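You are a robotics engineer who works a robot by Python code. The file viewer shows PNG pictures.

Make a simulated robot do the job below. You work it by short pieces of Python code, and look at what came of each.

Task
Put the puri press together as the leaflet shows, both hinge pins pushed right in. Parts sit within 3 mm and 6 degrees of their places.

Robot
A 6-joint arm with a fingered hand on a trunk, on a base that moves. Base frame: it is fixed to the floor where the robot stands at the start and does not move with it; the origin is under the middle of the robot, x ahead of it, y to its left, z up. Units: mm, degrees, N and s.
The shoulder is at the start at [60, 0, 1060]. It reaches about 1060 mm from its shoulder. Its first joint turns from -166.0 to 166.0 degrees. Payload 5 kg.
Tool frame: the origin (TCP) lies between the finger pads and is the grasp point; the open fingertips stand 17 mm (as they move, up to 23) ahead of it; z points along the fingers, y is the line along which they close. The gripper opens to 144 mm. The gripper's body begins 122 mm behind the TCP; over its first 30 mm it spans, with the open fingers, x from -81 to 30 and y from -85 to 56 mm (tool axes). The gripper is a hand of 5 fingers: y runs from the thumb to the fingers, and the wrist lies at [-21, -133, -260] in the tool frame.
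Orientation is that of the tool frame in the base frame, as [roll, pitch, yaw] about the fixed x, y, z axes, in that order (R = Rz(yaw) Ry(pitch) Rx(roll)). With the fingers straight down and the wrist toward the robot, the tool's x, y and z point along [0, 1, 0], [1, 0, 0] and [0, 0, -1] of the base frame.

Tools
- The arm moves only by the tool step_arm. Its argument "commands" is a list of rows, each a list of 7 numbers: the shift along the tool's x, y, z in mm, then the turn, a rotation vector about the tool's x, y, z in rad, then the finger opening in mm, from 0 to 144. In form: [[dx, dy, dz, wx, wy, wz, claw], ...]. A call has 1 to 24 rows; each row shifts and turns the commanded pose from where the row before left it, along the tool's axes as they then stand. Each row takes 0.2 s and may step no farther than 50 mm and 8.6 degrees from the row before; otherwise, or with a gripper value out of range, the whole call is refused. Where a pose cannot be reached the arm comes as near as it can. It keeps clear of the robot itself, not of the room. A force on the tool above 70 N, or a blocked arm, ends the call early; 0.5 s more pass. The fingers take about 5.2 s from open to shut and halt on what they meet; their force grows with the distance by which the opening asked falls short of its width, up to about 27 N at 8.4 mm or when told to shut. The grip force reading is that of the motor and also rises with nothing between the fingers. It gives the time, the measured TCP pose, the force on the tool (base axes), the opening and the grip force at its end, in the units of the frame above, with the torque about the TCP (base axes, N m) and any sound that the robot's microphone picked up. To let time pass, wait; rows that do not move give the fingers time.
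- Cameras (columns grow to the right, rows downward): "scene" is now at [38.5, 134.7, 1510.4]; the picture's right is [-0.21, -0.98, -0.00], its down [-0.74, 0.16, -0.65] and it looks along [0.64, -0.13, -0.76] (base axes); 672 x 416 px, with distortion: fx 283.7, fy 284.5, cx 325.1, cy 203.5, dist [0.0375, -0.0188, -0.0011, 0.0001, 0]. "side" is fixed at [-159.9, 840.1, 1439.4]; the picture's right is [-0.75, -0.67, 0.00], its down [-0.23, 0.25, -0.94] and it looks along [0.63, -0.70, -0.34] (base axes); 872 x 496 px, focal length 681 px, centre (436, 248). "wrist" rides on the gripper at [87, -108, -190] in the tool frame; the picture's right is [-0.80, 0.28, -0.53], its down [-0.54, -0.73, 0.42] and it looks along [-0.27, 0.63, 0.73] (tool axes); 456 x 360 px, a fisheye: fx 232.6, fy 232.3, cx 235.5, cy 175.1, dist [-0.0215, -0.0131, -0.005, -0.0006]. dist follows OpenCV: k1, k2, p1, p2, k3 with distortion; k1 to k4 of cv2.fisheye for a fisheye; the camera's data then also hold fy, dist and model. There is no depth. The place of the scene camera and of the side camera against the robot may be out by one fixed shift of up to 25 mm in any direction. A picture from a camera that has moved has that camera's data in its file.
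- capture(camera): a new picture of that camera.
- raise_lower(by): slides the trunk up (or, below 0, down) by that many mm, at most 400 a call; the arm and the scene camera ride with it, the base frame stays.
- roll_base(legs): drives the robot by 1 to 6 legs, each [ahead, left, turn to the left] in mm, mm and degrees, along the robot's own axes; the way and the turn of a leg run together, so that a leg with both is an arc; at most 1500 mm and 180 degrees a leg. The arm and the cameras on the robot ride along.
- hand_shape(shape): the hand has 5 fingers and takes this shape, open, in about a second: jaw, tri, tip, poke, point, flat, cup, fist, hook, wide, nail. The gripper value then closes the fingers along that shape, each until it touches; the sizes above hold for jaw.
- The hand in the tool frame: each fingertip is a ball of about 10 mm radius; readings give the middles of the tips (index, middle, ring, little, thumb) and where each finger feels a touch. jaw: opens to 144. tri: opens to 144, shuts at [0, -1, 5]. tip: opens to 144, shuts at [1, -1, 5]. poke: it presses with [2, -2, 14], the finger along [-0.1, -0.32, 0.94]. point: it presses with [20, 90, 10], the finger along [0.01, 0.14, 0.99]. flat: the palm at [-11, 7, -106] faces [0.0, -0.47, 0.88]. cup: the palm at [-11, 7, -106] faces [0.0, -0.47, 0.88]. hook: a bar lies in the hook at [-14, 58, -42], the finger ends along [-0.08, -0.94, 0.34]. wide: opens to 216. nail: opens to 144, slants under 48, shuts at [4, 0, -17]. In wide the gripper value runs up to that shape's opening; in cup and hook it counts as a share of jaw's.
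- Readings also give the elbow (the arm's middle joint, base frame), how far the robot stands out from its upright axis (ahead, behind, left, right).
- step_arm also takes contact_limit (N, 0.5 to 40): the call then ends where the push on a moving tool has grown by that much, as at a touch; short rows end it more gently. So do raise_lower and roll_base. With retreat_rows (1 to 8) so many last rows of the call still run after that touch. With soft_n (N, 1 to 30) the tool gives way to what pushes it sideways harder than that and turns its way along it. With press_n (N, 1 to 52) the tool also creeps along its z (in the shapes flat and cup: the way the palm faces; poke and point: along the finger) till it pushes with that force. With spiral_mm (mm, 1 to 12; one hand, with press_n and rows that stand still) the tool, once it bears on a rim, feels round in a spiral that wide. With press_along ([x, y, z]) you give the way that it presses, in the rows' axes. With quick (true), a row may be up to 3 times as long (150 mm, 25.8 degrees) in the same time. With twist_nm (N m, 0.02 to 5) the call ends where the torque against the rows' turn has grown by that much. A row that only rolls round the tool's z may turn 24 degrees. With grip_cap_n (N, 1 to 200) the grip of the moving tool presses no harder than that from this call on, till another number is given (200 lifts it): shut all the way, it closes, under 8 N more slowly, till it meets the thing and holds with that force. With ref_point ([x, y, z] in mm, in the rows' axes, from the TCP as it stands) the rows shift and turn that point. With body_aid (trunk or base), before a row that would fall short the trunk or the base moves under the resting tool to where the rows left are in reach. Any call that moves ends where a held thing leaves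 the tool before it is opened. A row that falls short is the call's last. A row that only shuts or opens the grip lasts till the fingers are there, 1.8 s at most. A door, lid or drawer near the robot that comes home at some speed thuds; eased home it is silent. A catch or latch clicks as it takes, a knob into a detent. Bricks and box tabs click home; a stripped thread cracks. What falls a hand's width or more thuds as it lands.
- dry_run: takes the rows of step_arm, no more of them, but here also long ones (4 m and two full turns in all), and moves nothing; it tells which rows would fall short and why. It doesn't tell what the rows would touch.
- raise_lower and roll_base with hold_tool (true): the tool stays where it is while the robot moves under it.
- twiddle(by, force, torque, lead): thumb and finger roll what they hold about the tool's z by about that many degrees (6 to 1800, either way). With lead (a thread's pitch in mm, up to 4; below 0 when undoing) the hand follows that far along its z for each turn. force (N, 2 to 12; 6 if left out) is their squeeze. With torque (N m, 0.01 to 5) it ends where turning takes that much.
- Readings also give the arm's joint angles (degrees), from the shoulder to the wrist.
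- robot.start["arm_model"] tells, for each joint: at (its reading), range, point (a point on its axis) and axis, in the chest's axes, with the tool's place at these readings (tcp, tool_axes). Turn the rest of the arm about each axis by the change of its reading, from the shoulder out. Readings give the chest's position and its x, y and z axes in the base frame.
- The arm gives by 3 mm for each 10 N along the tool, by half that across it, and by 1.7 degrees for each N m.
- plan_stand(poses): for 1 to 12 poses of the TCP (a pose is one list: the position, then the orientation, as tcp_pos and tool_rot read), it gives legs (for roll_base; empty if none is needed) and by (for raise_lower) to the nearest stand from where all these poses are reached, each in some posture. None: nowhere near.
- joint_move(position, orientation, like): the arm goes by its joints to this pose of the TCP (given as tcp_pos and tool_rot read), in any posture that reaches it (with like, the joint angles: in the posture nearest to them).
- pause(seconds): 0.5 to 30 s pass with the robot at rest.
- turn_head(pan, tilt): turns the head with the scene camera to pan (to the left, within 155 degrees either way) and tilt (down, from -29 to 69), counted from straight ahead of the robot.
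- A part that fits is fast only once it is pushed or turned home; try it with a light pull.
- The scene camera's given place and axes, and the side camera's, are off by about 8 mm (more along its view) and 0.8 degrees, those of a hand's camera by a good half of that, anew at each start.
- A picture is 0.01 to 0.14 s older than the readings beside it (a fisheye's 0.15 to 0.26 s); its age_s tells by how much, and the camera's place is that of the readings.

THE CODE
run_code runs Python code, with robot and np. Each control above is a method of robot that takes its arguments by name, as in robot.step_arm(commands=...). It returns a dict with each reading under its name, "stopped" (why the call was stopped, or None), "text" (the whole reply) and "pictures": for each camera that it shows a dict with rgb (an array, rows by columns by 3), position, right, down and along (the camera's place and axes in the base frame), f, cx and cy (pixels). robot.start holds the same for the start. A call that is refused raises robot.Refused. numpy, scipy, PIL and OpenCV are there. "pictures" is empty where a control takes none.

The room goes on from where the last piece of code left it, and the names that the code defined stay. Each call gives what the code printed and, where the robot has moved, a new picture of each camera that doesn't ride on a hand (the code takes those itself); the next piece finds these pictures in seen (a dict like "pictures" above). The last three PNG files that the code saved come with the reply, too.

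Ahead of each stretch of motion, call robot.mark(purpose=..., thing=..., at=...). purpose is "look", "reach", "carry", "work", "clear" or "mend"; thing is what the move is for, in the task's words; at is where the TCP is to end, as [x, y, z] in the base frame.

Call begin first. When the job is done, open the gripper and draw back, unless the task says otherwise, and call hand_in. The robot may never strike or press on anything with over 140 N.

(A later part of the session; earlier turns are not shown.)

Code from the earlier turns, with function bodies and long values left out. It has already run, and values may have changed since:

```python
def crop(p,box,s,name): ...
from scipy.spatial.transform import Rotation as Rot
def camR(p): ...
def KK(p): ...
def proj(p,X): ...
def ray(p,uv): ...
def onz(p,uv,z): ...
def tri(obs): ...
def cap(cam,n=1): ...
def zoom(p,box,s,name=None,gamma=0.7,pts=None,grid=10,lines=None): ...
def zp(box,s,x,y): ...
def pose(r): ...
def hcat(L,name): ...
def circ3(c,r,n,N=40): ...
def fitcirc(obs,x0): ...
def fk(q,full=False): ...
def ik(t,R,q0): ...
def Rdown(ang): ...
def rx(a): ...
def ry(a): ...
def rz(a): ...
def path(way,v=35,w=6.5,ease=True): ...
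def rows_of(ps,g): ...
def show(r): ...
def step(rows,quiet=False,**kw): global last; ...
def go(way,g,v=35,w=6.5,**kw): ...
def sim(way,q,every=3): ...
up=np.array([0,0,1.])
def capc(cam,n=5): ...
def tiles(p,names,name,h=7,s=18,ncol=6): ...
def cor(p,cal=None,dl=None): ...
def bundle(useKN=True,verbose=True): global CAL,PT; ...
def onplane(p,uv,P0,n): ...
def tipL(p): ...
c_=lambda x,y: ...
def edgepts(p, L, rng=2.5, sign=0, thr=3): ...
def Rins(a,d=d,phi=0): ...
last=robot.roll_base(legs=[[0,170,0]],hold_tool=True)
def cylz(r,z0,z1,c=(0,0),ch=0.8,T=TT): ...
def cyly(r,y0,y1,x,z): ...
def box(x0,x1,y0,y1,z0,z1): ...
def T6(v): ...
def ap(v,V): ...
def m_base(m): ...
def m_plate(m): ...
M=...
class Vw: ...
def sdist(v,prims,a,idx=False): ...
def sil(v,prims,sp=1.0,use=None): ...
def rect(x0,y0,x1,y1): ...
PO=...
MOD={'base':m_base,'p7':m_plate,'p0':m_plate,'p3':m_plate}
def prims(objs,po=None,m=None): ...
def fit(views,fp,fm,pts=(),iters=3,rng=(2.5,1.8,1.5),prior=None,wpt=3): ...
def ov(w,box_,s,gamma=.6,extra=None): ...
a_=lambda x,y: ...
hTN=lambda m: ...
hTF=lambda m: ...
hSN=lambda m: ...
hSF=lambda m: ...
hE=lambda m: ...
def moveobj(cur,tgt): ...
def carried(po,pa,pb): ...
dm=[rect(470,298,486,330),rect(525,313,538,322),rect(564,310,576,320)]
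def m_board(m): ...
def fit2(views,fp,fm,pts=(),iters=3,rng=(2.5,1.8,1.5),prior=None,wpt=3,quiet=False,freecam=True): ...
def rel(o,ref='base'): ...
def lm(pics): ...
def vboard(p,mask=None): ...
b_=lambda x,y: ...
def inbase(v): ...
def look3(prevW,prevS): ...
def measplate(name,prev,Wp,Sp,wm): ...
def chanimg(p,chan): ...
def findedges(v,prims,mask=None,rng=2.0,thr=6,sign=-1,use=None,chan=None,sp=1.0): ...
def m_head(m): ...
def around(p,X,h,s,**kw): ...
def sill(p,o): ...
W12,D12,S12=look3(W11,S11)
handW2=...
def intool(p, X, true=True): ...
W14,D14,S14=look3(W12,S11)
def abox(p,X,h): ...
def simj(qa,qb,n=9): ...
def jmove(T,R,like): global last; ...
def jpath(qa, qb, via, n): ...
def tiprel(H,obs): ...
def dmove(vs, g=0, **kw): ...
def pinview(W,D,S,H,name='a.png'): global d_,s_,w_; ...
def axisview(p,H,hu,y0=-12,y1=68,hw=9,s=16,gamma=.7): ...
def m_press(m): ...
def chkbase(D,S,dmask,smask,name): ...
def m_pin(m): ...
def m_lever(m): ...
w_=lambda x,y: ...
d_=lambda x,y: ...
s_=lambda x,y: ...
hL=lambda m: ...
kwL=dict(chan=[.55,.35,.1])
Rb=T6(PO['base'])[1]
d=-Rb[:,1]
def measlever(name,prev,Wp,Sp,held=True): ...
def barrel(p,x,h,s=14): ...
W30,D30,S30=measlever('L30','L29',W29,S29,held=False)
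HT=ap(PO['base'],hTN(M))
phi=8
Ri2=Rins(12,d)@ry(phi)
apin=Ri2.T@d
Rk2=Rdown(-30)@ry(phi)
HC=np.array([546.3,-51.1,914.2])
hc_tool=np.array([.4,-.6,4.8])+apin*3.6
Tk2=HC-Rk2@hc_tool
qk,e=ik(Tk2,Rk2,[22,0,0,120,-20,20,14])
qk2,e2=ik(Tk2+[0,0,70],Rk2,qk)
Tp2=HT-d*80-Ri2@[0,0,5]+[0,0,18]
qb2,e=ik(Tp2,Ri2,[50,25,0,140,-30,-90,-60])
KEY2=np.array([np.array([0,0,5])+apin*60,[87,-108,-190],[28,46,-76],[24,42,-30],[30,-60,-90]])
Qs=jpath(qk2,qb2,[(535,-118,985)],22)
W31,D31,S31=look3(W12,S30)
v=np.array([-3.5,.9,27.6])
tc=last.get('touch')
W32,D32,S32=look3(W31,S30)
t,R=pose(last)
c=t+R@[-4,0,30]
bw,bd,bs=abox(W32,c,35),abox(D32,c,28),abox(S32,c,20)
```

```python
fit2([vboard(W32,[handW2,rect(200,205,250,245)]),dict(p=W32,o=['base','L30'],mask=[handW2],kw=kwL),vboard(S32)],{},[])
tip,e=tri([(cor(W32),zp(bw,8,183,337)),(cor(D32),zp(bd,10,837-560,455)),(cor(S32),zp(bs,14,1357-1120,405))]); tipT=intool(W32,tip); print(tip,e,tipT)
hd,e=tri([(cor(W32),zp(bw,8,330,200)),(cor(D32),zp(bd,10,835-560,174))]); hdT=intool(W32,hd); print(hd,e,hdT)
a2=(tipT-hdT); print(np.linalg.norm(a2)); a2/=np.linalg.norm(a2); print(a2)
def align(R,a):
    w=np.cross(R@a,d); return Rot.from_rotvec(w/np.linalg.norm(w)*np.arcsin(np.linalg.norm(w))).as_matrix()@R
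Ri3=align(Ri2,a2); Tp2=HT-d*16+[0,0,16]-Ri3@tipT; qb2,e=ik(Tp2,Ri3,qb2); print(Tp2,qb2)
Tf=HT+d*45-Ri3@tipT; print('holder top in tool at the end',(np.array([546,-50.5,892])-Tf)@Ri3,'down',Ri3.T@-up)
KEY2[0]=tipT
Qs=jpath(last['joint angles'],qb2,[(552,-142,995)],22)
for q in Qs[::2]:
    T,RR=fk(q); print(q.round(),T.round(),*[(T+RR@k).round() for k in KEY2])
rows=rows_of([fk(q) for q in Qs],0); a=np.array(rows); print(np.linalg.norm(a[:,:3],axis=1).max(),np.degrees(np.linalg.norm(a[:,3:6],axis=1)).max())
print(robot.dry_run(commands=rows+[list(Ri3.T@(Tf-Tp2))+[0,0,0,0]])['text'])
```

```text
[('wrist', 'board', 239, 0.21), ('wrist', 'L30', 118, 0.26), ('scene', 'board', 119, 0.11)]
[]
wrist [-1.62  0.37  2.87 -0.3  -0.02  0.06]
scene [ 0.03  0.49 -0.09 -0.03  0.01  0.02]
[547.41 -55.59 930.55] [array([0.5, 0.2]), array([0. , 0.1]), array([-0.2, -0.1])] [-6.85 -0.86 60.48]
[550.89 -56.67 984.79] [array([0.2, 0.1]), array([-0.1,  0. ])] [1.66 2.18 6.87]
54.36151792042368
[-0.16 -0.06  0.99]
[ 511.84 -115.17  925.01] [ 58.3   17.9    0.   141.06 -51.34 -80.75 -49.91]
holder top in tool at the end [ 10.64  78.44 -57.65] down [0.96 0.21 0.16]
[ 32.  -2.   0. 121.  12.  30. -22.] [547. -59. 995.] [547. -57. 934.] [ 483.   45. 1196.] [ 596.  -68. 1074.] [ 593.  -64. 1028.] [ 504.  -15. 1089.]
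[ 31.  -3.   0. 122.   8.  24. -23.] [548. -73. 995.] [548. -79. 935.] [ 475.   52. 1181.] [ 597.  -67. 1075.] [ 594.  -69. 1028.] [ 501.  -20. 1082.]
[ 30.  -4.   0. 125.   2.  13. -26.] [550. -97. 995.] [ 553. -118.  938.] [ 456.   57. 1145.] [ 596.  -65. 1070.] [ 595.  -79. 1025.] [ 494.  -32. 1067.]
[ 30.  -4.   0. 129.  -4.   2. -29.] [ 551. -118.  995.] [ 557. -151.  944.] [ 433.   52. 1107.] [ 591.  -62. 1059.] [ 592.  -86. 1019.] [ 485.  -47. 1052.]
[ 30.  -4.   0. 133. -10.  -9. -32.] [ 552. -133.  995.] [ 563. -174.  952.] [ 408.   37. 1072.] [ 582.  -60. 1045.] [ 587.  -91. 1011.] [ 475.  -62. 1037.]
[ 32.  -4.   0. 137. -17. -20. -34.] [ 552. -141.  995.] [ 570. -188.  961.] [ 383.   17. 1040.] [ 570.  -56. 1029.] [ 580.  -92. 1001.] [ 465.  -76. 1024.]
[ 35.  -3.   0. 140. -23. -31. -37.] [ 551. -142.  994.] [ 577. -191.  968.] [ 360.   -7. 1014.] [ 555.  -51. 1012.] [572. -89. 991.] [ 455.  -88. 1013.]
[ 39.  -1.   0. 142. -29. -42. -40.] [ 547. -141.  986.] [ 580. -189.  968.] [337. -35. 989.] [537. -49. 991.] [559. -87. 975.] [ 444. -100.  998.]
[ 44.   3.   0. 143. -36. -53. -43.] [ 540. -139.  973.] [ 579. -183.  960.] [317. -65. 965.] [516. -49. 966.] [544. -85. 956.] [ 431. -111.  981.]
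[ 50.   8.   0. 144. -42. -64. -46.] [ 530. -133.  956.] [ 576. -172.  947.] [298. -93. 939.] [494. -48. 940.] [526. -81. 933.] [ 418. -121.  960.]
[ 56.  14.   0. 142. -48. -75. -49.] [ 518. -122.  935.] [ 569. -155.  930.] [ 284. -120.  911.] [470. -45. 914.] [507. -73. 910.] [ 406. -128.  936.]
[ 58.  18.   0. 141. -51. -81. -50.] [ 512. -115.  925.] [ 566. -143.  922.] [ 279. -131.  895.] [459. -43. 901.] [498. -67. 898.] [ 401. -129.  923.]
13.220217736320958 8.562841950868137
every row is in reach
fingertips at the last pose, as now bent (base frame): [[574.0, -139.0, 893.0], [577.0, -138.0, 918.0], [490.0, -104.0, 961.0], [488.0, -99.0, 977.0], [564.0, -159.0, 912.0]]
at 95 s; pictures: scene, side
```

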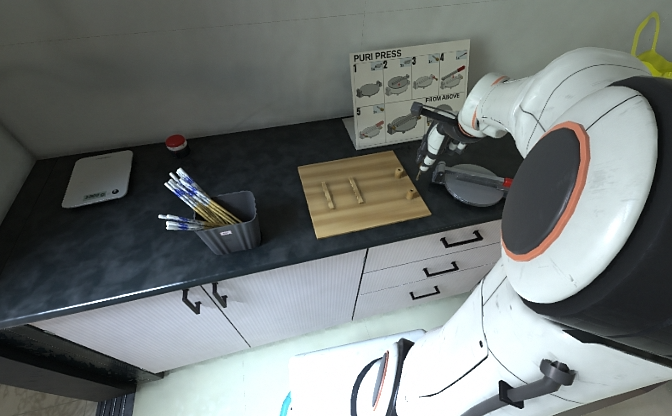

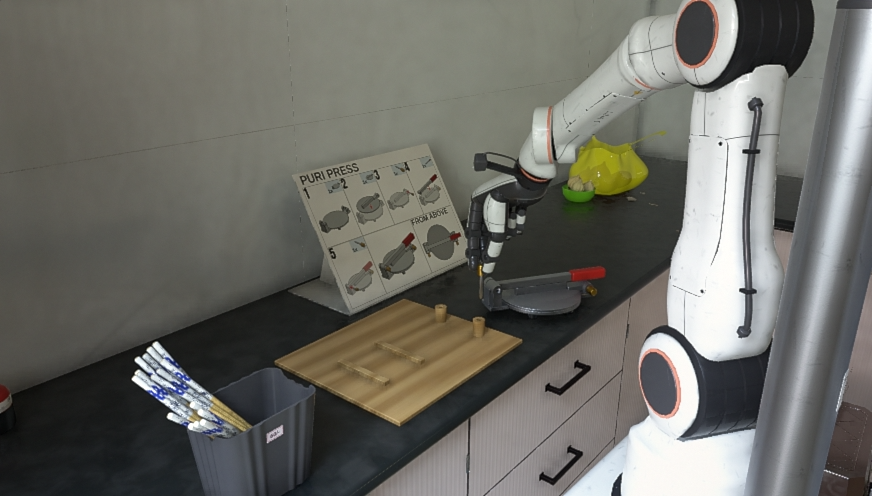

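```python
step(rows)
W33,D33,S33=look3(W14,S32)
zoom(W33,(0,0,456,360),3,'b.png',grid=0,lines=sill(W33,['base'])[1:2])
def pinview2(W,D,S,H,name='a.png'):
    global w_,d_,s_
    bw_=(185,205); bd_=abox(D,H,13); bs_=abox(S,H,10)
    hcat([zoom(W,(185,205,250,252),12,gamma=.8,grid=5),zoom(D,(bd_[0],bd_[1],bd_[0]+32,bd_[1]+30),15,gamma=.6,grid=5),zoom(S,(bs_[0],bs_[1],bs_[0]+20,bs_[1]+28),18,gamma=.6,grid=5)],name)
    w_=lambda x,y:zp(bw_,12,x,y); d_=lambda x,y:zp(bd_,15,x-780,y); s_=lambda x,y:zp(bs_,18,x-1260,y)
pinview2(W33,D33,S33,HT)
```

```text
{'stopped': None, 'time': 99.8, 'tcp_pos': [511.2, -114.8, 924.6], 'tool_rot': [-128.4, 75.0, -155.3], 'ft_force': [0.1, 0.3, 0.5], 'moment': [-0.01, -0.02, 0.0], 'grip_width': 0.0, 'grip_force': 12.4, 'fingertips': [[13.4, 13.2, 6.8], [-12.7, 7.1, 5.1], [-35.4, -6.7, -92.6], [-53.1, -7.7, -99.0], [-0.3, -12.7, 3.3]], 'joint angles': [58.5, 18.0, 0.0, 141.1, -51.2, -81.3, -49.8]}
{'touch': [[8.6, 7.4, 6.2], [-4.8, 5.9, 8.0], None, None, [2.0, -5.2, 4.9]], "joints allow a turn about the tool's z of": [70.0, -60.0]}
[(564, 780, 3), (450, 480, 3), (504, 360, 3)]
at 100 s; pictures: scene, side, b.png, a.png
```

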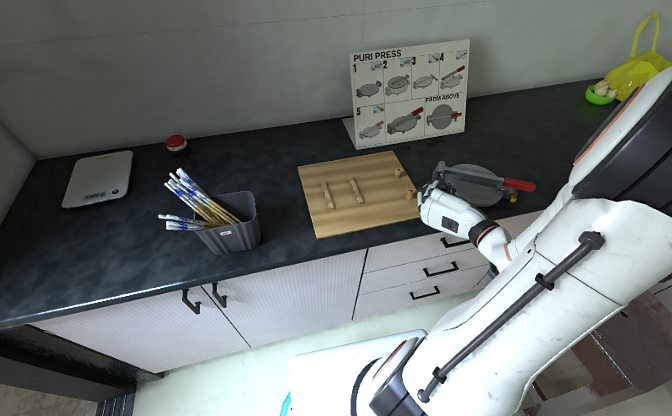

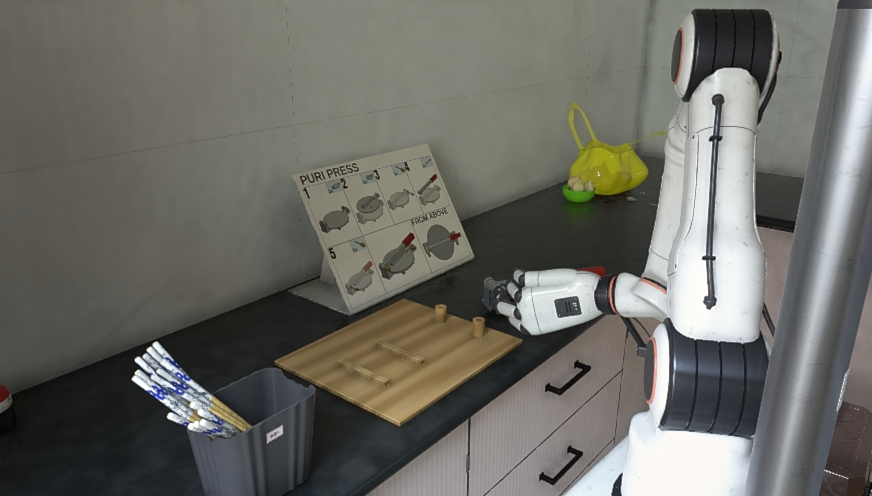

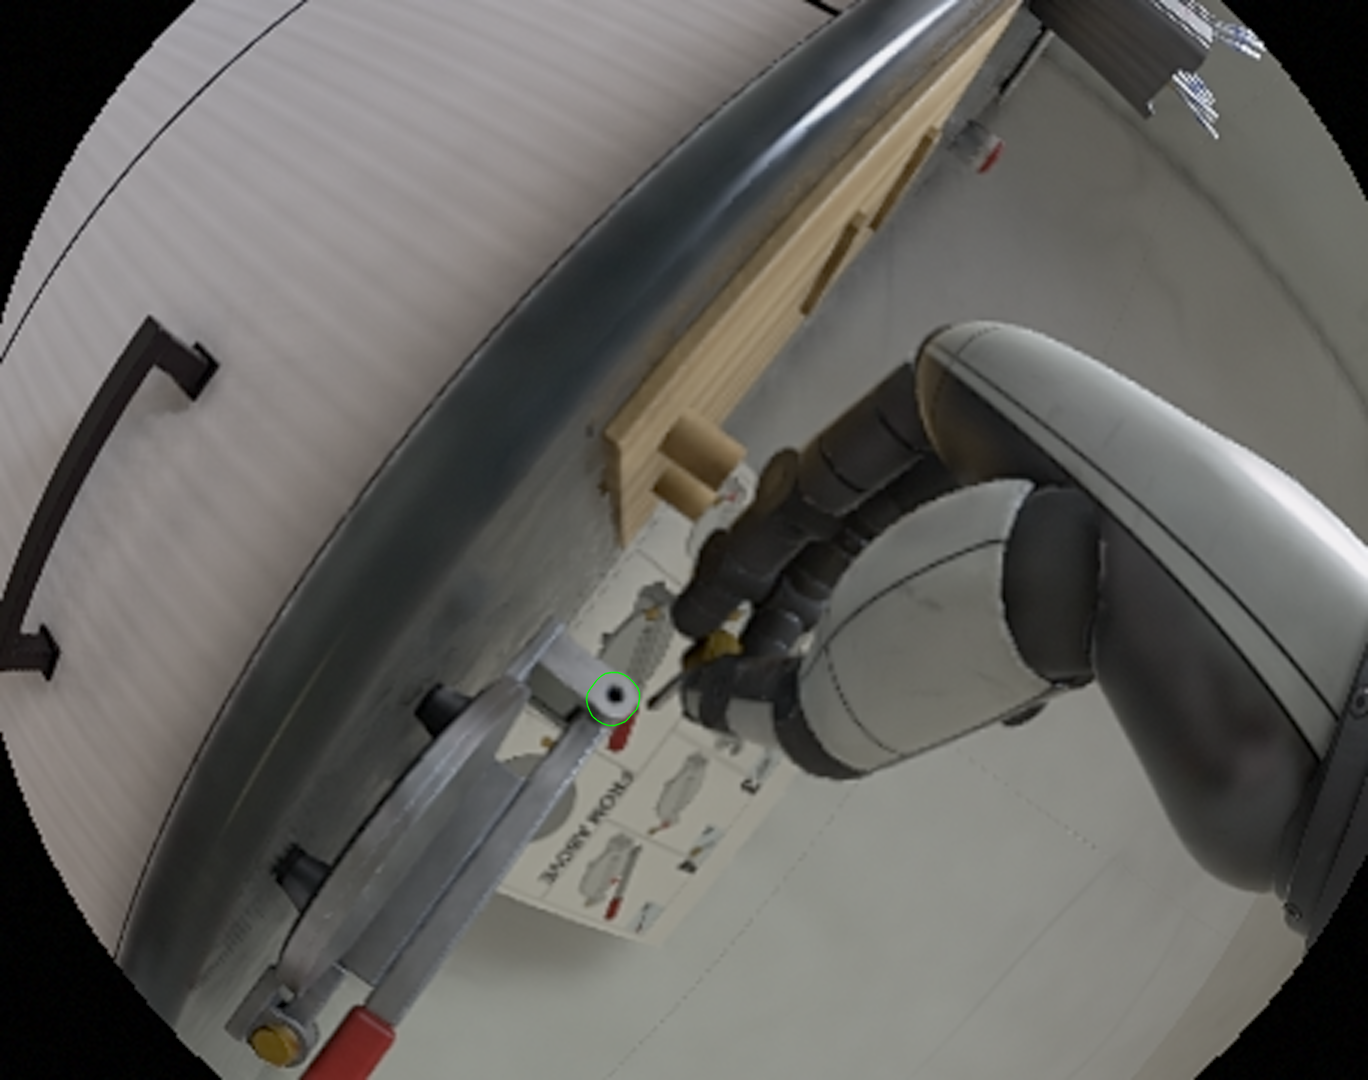

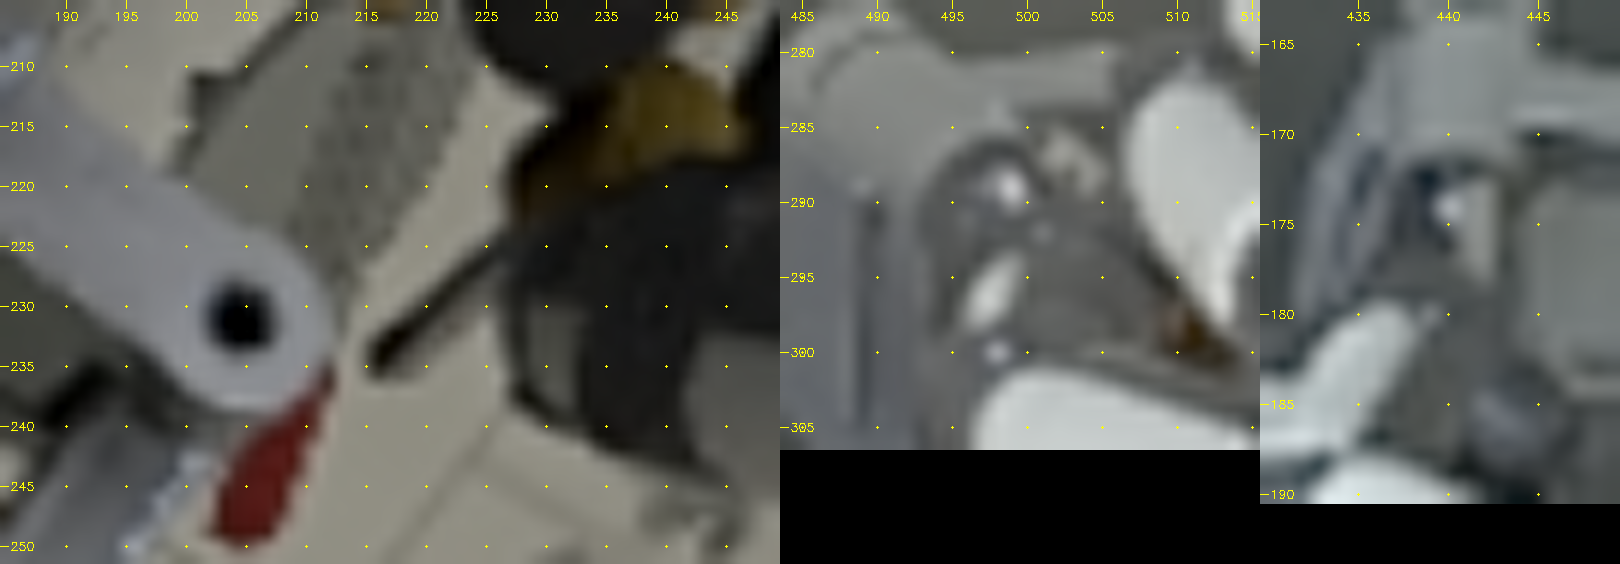

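```python
fit2([vboard(S33,[rect(412,180,460,230)]),dict(p=S33,o=['base','L30'],mask=[rect(400,176,490,230),rect(507,192,520,205)],kw=kwL)],{},[])
hD=proj(cor(D33),HT)[0]+[.3,0]; hS=proj(cor(S33),HT)[0]+[.15,.2]; print(hD,hS)
X,r_=tiprel(HT,[(W33,w_(241,319),w_(392,362)),(D33,hD,d_(1058,150)),(S33,hS,s_(1475,193))]); print(X,r_)
t,R=pose(last); print('kin',(t+R@tipT-HT)@Rb,'axis',R@a2@Rb)
X2,r2=tiprel(HT,[(W33,w_(241,319),w_(678,132)),(D33,hD,d_(1190,327))]); print(r2,'kin',(t+R@(hdT-a2*10.5)-HT)@Rb)
print(zp(bw,8,183,337))
```

```text
[('scene', 'board', 103, 0.12), ('scene', 'L30', 128, 0.13)]
[]
scene [ 0.06  0.37  0.32 -0.03 -0.01 -0.01]
[497.46 290.26] [440.39 173.29]
wrist hole off [-0.45 -0.12] tip px [217.21 234.71]
side hole off [0.3 0. ] tip px [502.07 286.53]
scene hole off [0.15 0.2 ] tip px [441.47 173.25]
res [ 0.02 -0.06 -0.34 -0.08  0.66  0.24]
[ 565.31 -144.87  920.12] [-1.62 15.59 14.29]
kin [ 0.21 16.73 15.84] axis [ 0. -1.  0.]
wrist hole off [-0.45 -0.12] tip px [241.04 215.54]
side hole off [0.3 0. ] tip px [510.87 298.33]
res [-0.19 -0.43  0.74 -1.75]
[ 3.47 71.78 17.45] kin [ 0.01 81.59 15.59]
(np.float64(217.4375), np.float64(234.6875))
at 100 s; pictures: none, as the robot has not moved
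```

```python
dmove([(.3,-2,-4),(.5,-4,-6),(.4,-3.5,-3.5),(0,-2,-.9)],grip_cap_n=11)
W34,D34,S34=look3(W14,S33)
pinview2(W34,D34,S34,HT)
t,R=pose(last); print('kin',(t+R@tipT-HT)@Rb)
zoom(W34,(170,90,330,250),6,'b.png',gamma=.6)
```

```text
{'stopped': None, 'time': 101.0, 'tcp_pos': [523.3, -119.4, 911.2], 'tool_rot': [-128.8, 74.9, -155.9], 'ft_force': [0.0, -0.6, -0.2], 'moment': [-0.02, 0.0, -0.02], 'grip_width': 1.1, 'grip_force': 11.3, 'fingertips': [[13.4, 13.2, 6.8], [-12.8, 7.8, 4.3], [-35.4, -6.7, -92.6], [-53.1, -7.7, -99.0], [-0.3, -12.7, 3.3]], 'joint angles': [57.3, 21.5, 0.0, 139.1, -49.4, -81.2, -51.5]}
{'touch': [[8.0, 8.3, 6.4], [-5.2, 6.0, 7.3], None, None, [1.9, -4.9, 4.2]], "joints allow a turn about the tool's z of": [70.0, -60.0]}
[(564, 780, 3), (450, 480, 3), (504, 360, 3)]
kin [1.9  3.93 2.29]
at 101 s; pictures: scene, side, a.png, b.png
```

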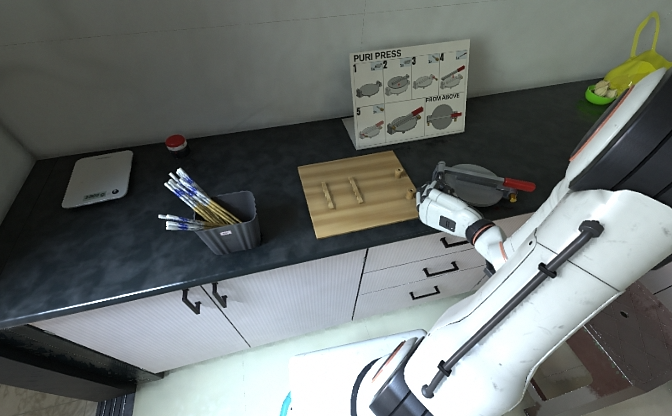

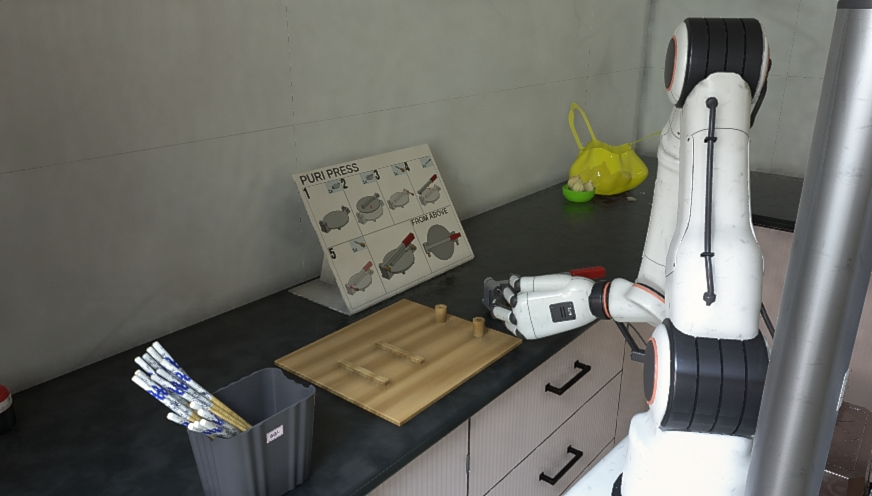

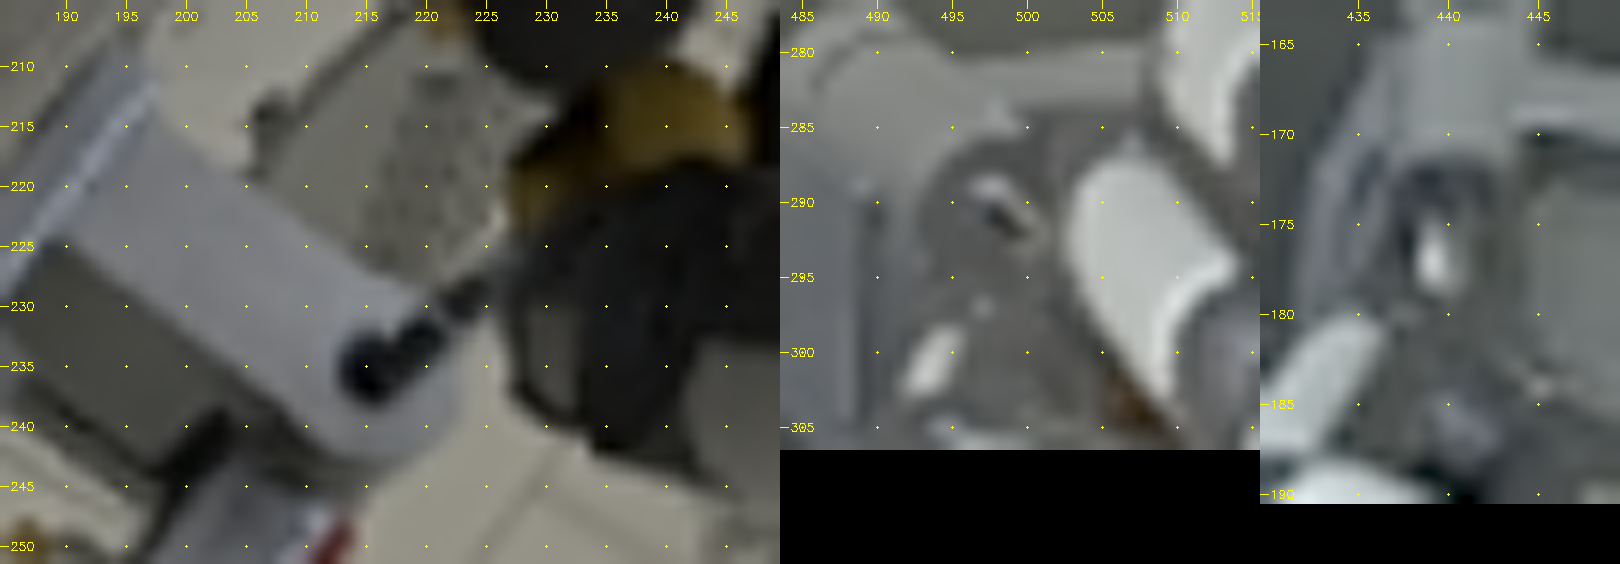

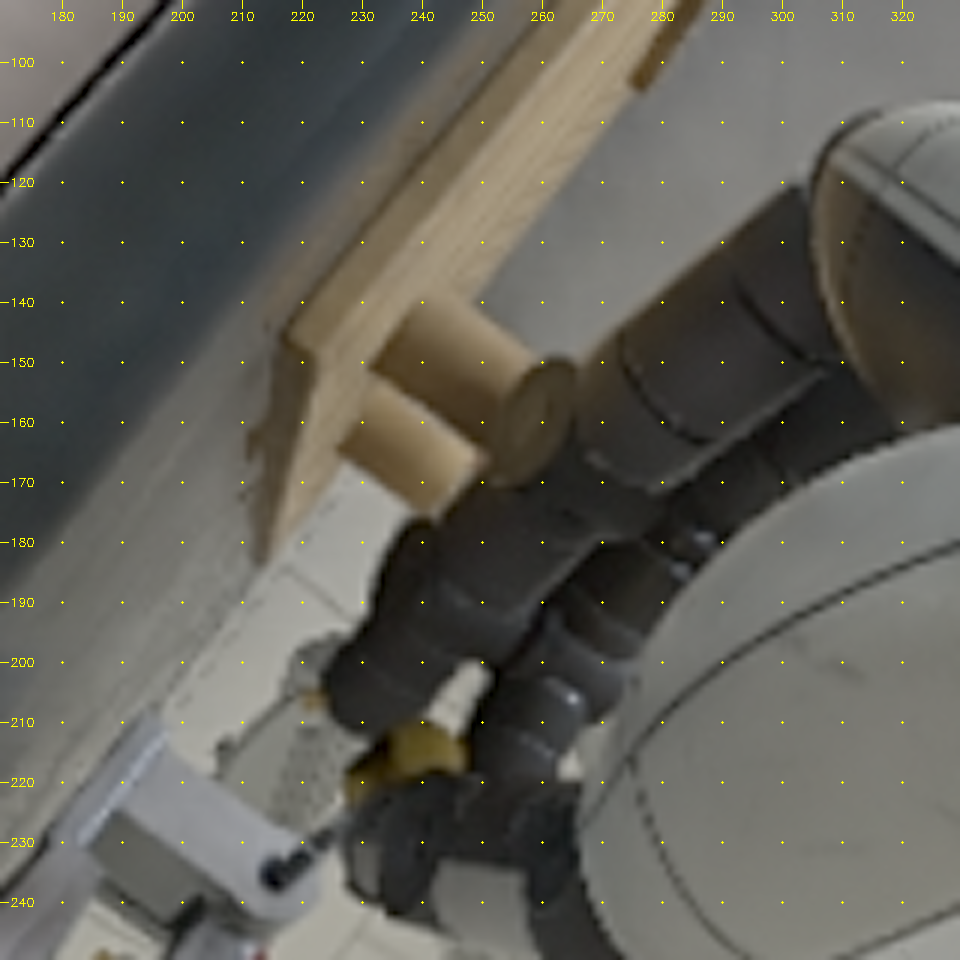

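```python
robot.mark(purpose='work',thing='second hinge pin',at=[float(x) for x in Tf.round()])
dmove([(0,-.3,-.7),(0,-1.5,0)]+[(0,-2,0)]*10+[(0,-2.5,0)]*4,contact_limit=2)
W35,D35,S35=look3(W14,S33)
pinview2(W35,D35,S35,HT)
t,R=pose(last); print('kin',(t+R@tipT-HT)@Rb,np.array(last['ft_force'])@Rb)
zoom(W35,(170,90,330,250),6,'b.png',gamma=.6)
```

```text
{'stopped': None, 'time': 104.6, 'tcp_pos': [550.8, -134.7, 910.5], 'tool_rot': [-128.7, 74.9, -155.9], 'ft_force': [-0.5, 0.3, -1.3], 'moment': [0.0, 0.05, 0.01], 'grip_width': 1.1, 'grip_force': 11.5, 'fingertips': [[13.4, 13.2, 6.8], [-12.8, 7.8, 4.3], [-35.4, -6.7, -92.6], [-53.1, -7.7, -99.0], [-0.3, -12.7, 3.3]], 'joint angles': [55.0, 24.0, 0.0, 134.2, -48.9, -79.3, -50.0]}
{'touch': [[8.1, 7.5, 6.0], [-4.6, 5.8, 5.2], None, None, [2.2, -5.2, 5.6]], "joints allow a turn about the tool's z of": [80.0, -60.0]}
[(564, 780, 3), (450, 480, 3), (504, 360, 3)]
kin [  1.93 -27.55   1.61] [ 0.02  0.58 -1.3 ]
at 105 s; pictures: scene, side, a.png, b.png
```

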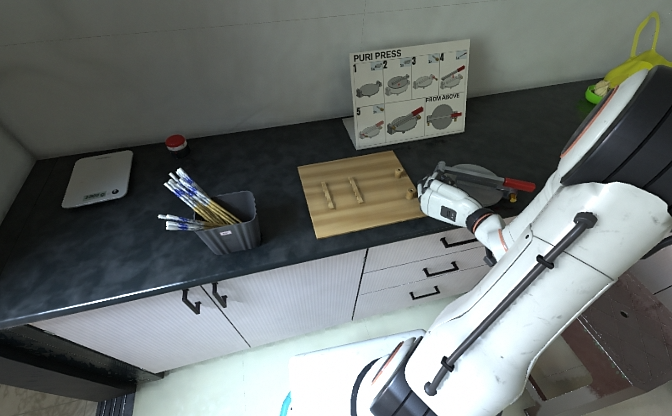

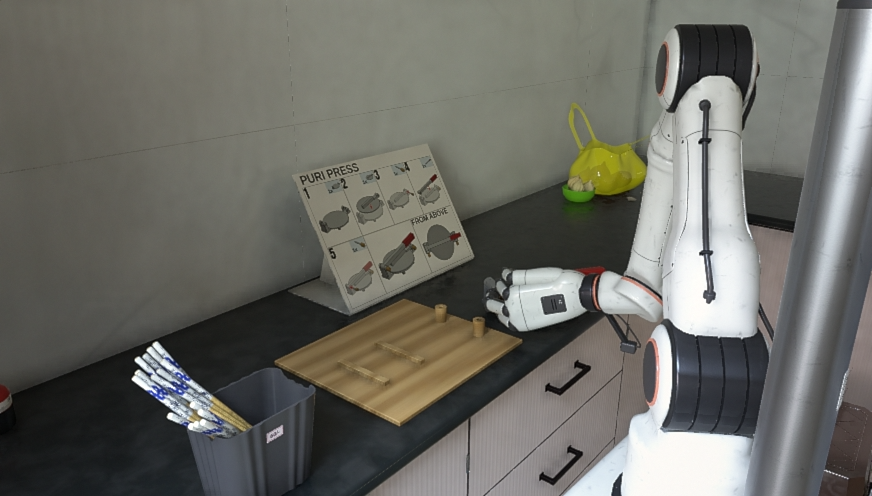

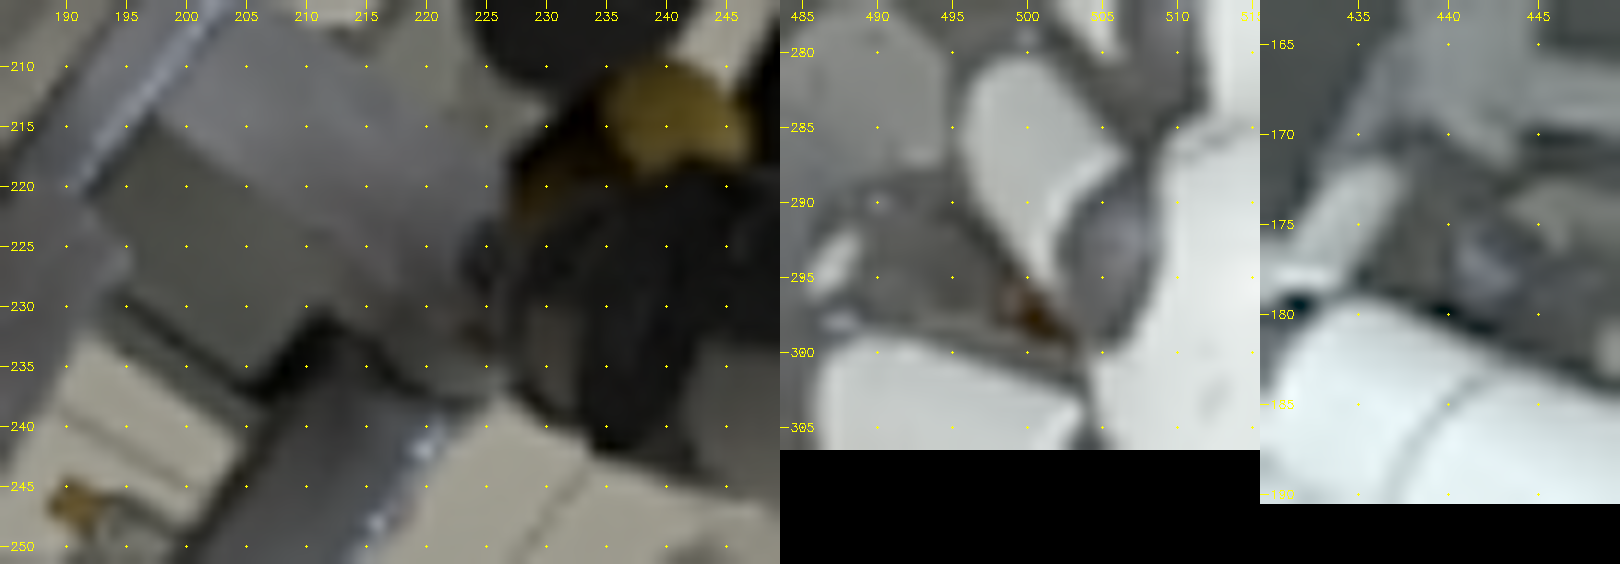

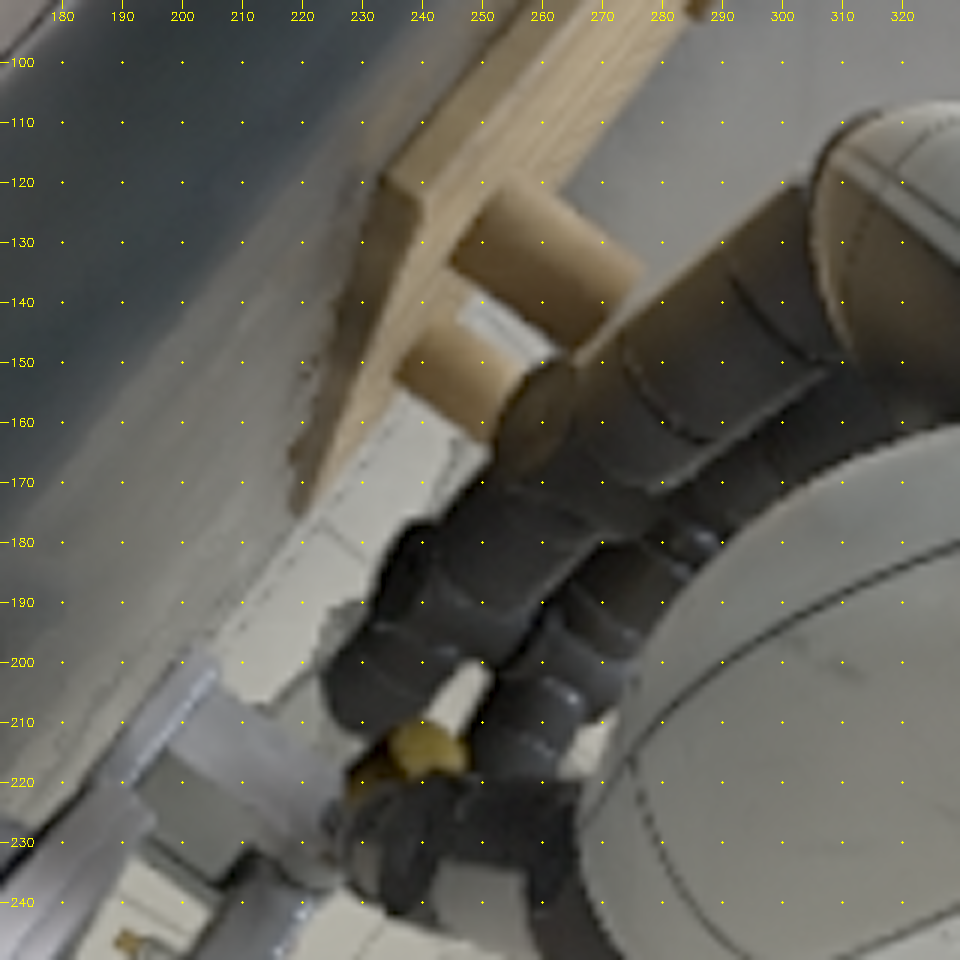

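```python
dmove([(0,-2.5,-.4),(0,-2.5,-.3)]+[(0,-2,0)]*3+[(0,-1.5,0)]*3,contact_limit=2.5)
if not last['stopped']:
    dmove([(0,-1.3,0),(0,-1.2,0),(0,0,0),(0,0,0),(0,0,0)]); print(np.array(last['mean force'])@Rb)
W36,D36,S36=look3(W14,S33)
t,R=pose(last); print('kin',(t+R@tipT-HT)@Rb)
def dif(A,B,box_):
    x0,y0,x1,y1=box_; return {'rgb':np.abs(A['rgbf']/A['rgbf'][y0:y1,x0:x1].mean()-B['rgbf']/B['rgbf'][y0:y1,x0:x1].mean())*300}
hcat([zoom(W36,(185,195,255,250),9,gamma=.5,grid=5),zoom(S36,(425,150,545,215),4),zoom(dif(S36,S34,(440,140,540,175)),(425,150,545,215),4)],'a.png')
def m_all(m): return m_press(m)+[V+[m['Lt']+1.5,.8,m['ht']+.2] for V in m_lever(m)]
def chk2(S,D,name,smask,dmask):
    PO[name]=PO['base'].copy(); MOD[name]=m_all
    fit2([dict(p=S,o=[name],mask=smask+[rect(507,192,520,205)],kw=kwL),dict(p=D,o=[name],mask=dm+dmask+[rect(586,284,600,298)],kw=kwL),vboard(S,[rect(412,170,460,230)])],{name:[0,1,5]},[],quiet=True); print(rel(name),'tall hinge moved',ap(rel(name),(104,0,0))-[104,0,0])
sm=[[(400,168),(440,168),(450,176),(500,200),(500,240),(400,240)]]; dk=[rect(493,260,585,340),rect(470,284,700,340),rect(580,274,700,340)]
chk2(S34,D34,'c34',sm,dk); chk2(S36,D36,'c36',sm,dk)
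```

```text
{'stopped': "stopped in row 8: the force on the tool changed by as much as was asked; the commanded pose now lies on the row's line, as far along as the tool got", 'time': 107.0, 'tcp_pos': [562.8, -142.6, 908.4], 'tool_rot': [-128.4, 74.9, -155.4], 'ft_force': [-0.4, 0.9, -0.1], 'moment': [-0.01, 0.01, 0.02], 'grip_width': 1.3, 'grip_force': 11.3, 'fingertips': [[13.4, 13.2, 6.8], [-12.8, 7.8, 4.3], [-35.4, -6.7, -92.6], [-53.1, -7.7, -99.0], [-0.3, -12.7, 3.3]], 'joint angles': [54.1, 25.3, 0.0, 131.9, -48.7, -78.6, -49.4]}
{'touch': [[7.9, 7.5, 6.0], [-5.5, 5.0, 8.5], None, None, [1.9, -4.4, 4.8]], "joints allow a turn about the tool's z of": [80.0, -60.0], 'stopped in row 8': "the force on the tool changed by as much as was asked; the commanded pose now lies on the row's line, as far along as the tool got"}
kin [  1.14 -41.87  -0.42]
[(495, 630, 3), (260, 480, 3), (260, 480, 3)]
c34 [ 548.58 -253.64  873.15    0.      0.     60.55] sd [0.39 0.49 0.21]
[-0.61  0.24  0.    0.    0.   -0.12] tall hinge moved [-0.61  0.02  0.  ]
c36 [ 548.74 -253.59  873.15    0.      0.     60.17] sd [0.4  0.54 0.22]
[-0.49  0.12  0.    0.    0.   -0.5 ] tall hinge moved [-0.5  -0.79  0.  ]
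at 107 s; pictures: scene, side, a.png
```

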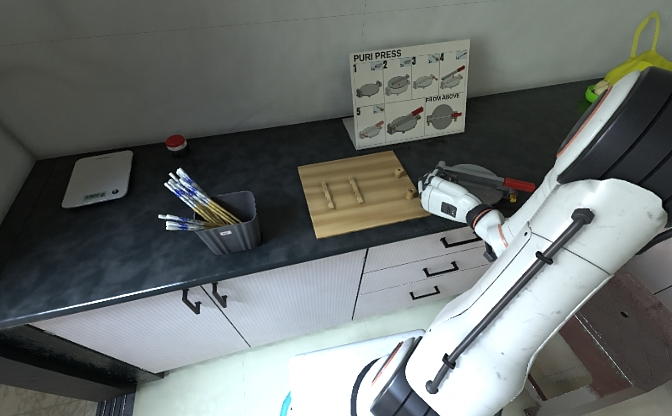

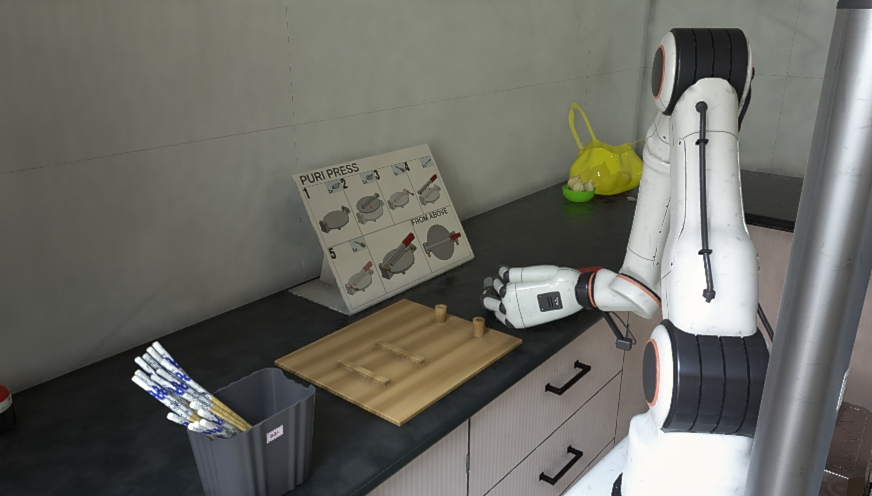

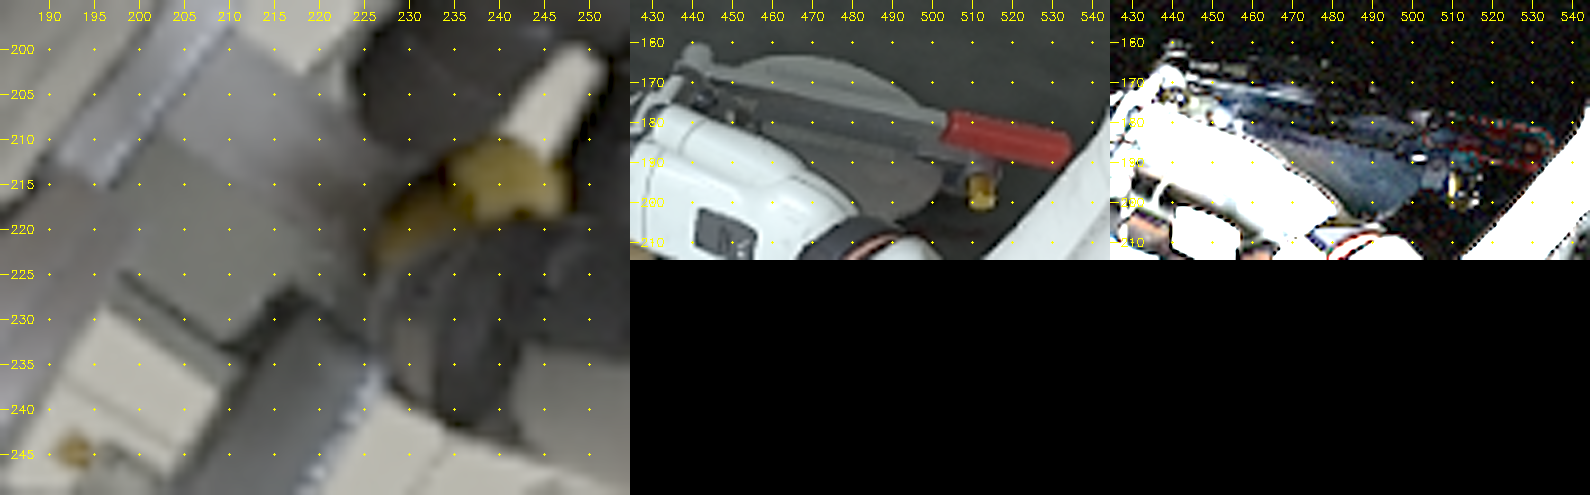

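```python
dmove([(0,-1,0),(0,-1,0),(0,-1.2,0),(0,0,0),(0,0,0),(0,0,0)]); print(np.array(last['mean force'])@Rb)
W37,D37,S37=look3(W14,S33)
t,R=pose(last); print('kin',(t+R@tipT-HT)@Rb)
chk2(S37,D37,'c37',sm,dk)
hcat([zoom(p,(185,195,255,250),9,gamma=.5,grid=5) for p in(W36,W37)],'a.png')
```

```text
{'stopped': None, 'time': 108.2, 'tcp_pos': [565.2, -142.9, 909.2], 'tool_rot': [-128.9, 74.9, -155.9], 'ft_force': [-4.0, 0.8, -1.5], 'moment': [0.01, -0.01, 0.01], 'grip_width': 0.7, 'grip_force': 11.2, 'fingertips': [[13.9, 12.6, 6.3], [-12.9, 9.6, 4.7], [-35.4, -6.7, -92.6], [-53.1, -7.7, -99.0], [-0.3, -12.7, 3.3]], 'joint angles': [53.9, 25.5, 0.0, 131.7, -48.5, -78.4, -49.4]}
{'mean force': [-3.84, 1.24, -0.03], 'touch': [[8.7, 7.4, 6.3], [-5.1, 6.6, 6.0], None, None, [2.4, -4.9, 5.0]], "joints allow a turn about the tool's z of": [80.0, -60.0]}
[-0.8   3.96 -0.03]
kin [  2.04 -44.11   0.27]
c37 [ 549.26 -253.1   873.15    0.      0.     60.06] sd [0.41 0.55 0.22]
[ 0.19 -0.09  0.    0.    0.   -0.61] tall hinge moved [ 0.19 -1.2   0.  ]
[(495, 630, 3), (495, 630, 3)]
at 108 s; pictures: scene, side, a.png
```

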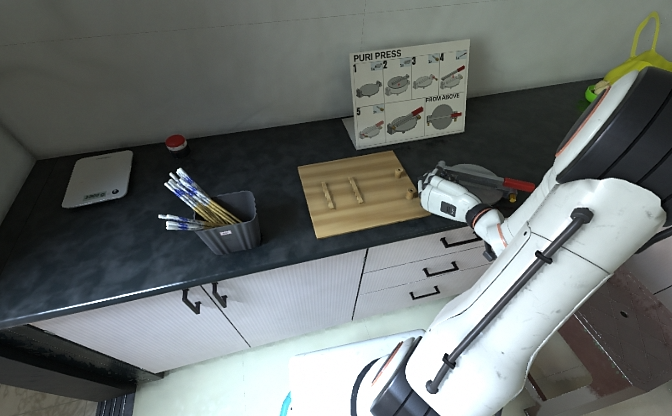

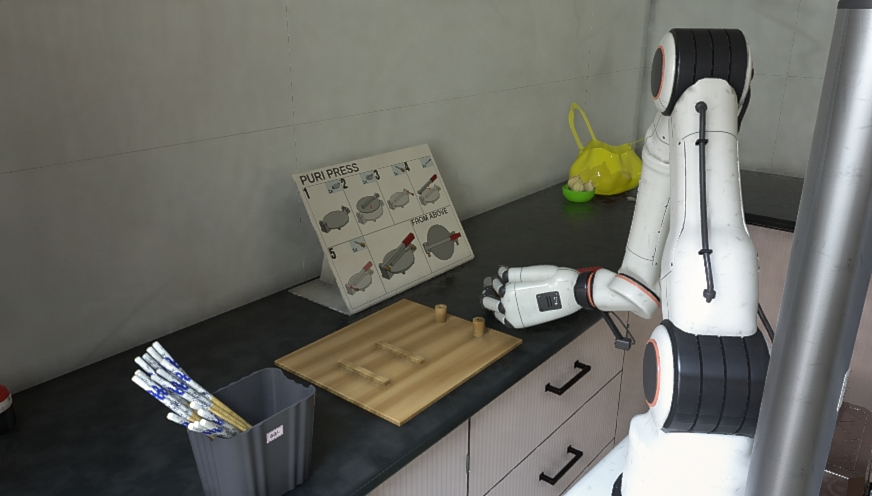

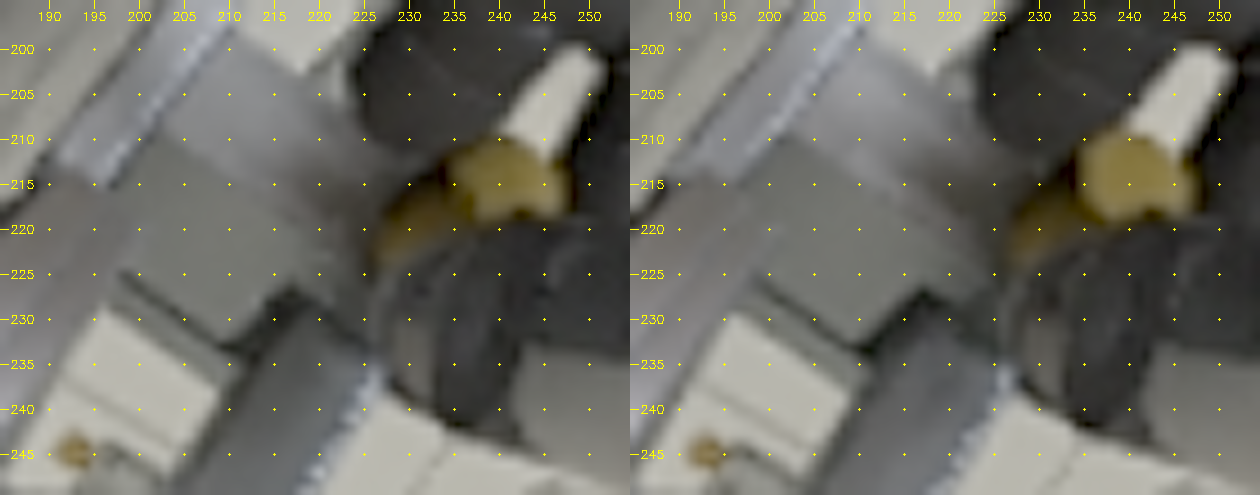

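```python
t,R=pose(last); Tend=t-d*55+Rb[:,0]*(-40)+[0,0,120]
robot.mark(purpose='clear',thing='second hinge pin',at=[float(x) for x in Tend.round()])
dmove([(0,.5,0),(0,0,0),(0,0,0),(0,0,0),(0,0,0)],g=21)
vs=[(0,4,0),(0,10,0),(0,14,2),(-2,12,12),(-8,8,26),(-12,4,34),(-11,2,28),(-5,1,13),(-2,0,5)]
print(ik(Tend,R,last['joint angles']))
if not any(last.get('touch') or []):
    dmove(vs,g=21)
W38,D38,S38=look3(W14,S33)
zoom(W38,(0,0,456,360),3,'a.png',grid=0)
hcat([zoom(D38,(470,250,620,330),6,gamma=.6),zoom(S38,(425,145,545,215),6,gamma=.6)],'b.png')
```

```text
{'stopped': None, 'time': 110.2, 'tcp_pos': [565.5, -142.9, 908.9], 'tool_rot': [-128.9, 74.9, -155.9], 'ft_force': [-0.4, 0.5, 0.1], 'moment': [0.0, -0.04, 0.01], 'grip_width': 21.0, 'grip_force': 0.0, 'fingertips': [[12.7, 20.3, 6.7], [-13.0, 19.6, 6.1], [-36.6, -9.8, -77.9], [-51.8, -12.1, -87.8], [0.1, -21.3, 3.8]], 'joint angles': [53.9, 25.5, 0.0, 131.6, -48.5, -78.4, -49.4]}
{'mean force': [0.16, 0.09, 0.09], "joints allow a turn about the tool's z of": [80.0, -60.0]}
(array([ 63.38,   3.86,   0.  , 136.55, -63.51, -80.35, -29.75]), np.float64(4.096382294337232e-13))
{'stopped': None, 'time': 112.5, 'tcp_pos': [498.7, -152.3, 1027.8], 'tool_rot': [-128.9, 74.9, -155.9], 'ft_force': [0.6, -1.2, 0.2], 'moment': [0.0, 0.01, -0.01], 'grip_width': 21.0, 'grip_force': 0.0, 'fingertips': [[12.7, 20.3, 6.7], [-13.0, 19.6, 6.1], [-36.6, -9.8, -77.9], [-51.8, -12.1, -87.8], [0.1, -21.3, 3.8]], 'joint angles': [63.5, 4.1, 0.0, 136.3, -63.5, -80.4, -29.8]}
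{"joints allow a turn about the tool's z of": [110.0, -70.0]}
[(480, 900, 3), (420, 720, 3)]
at 112 s; pictures: scene, side, a.png, b.png
```

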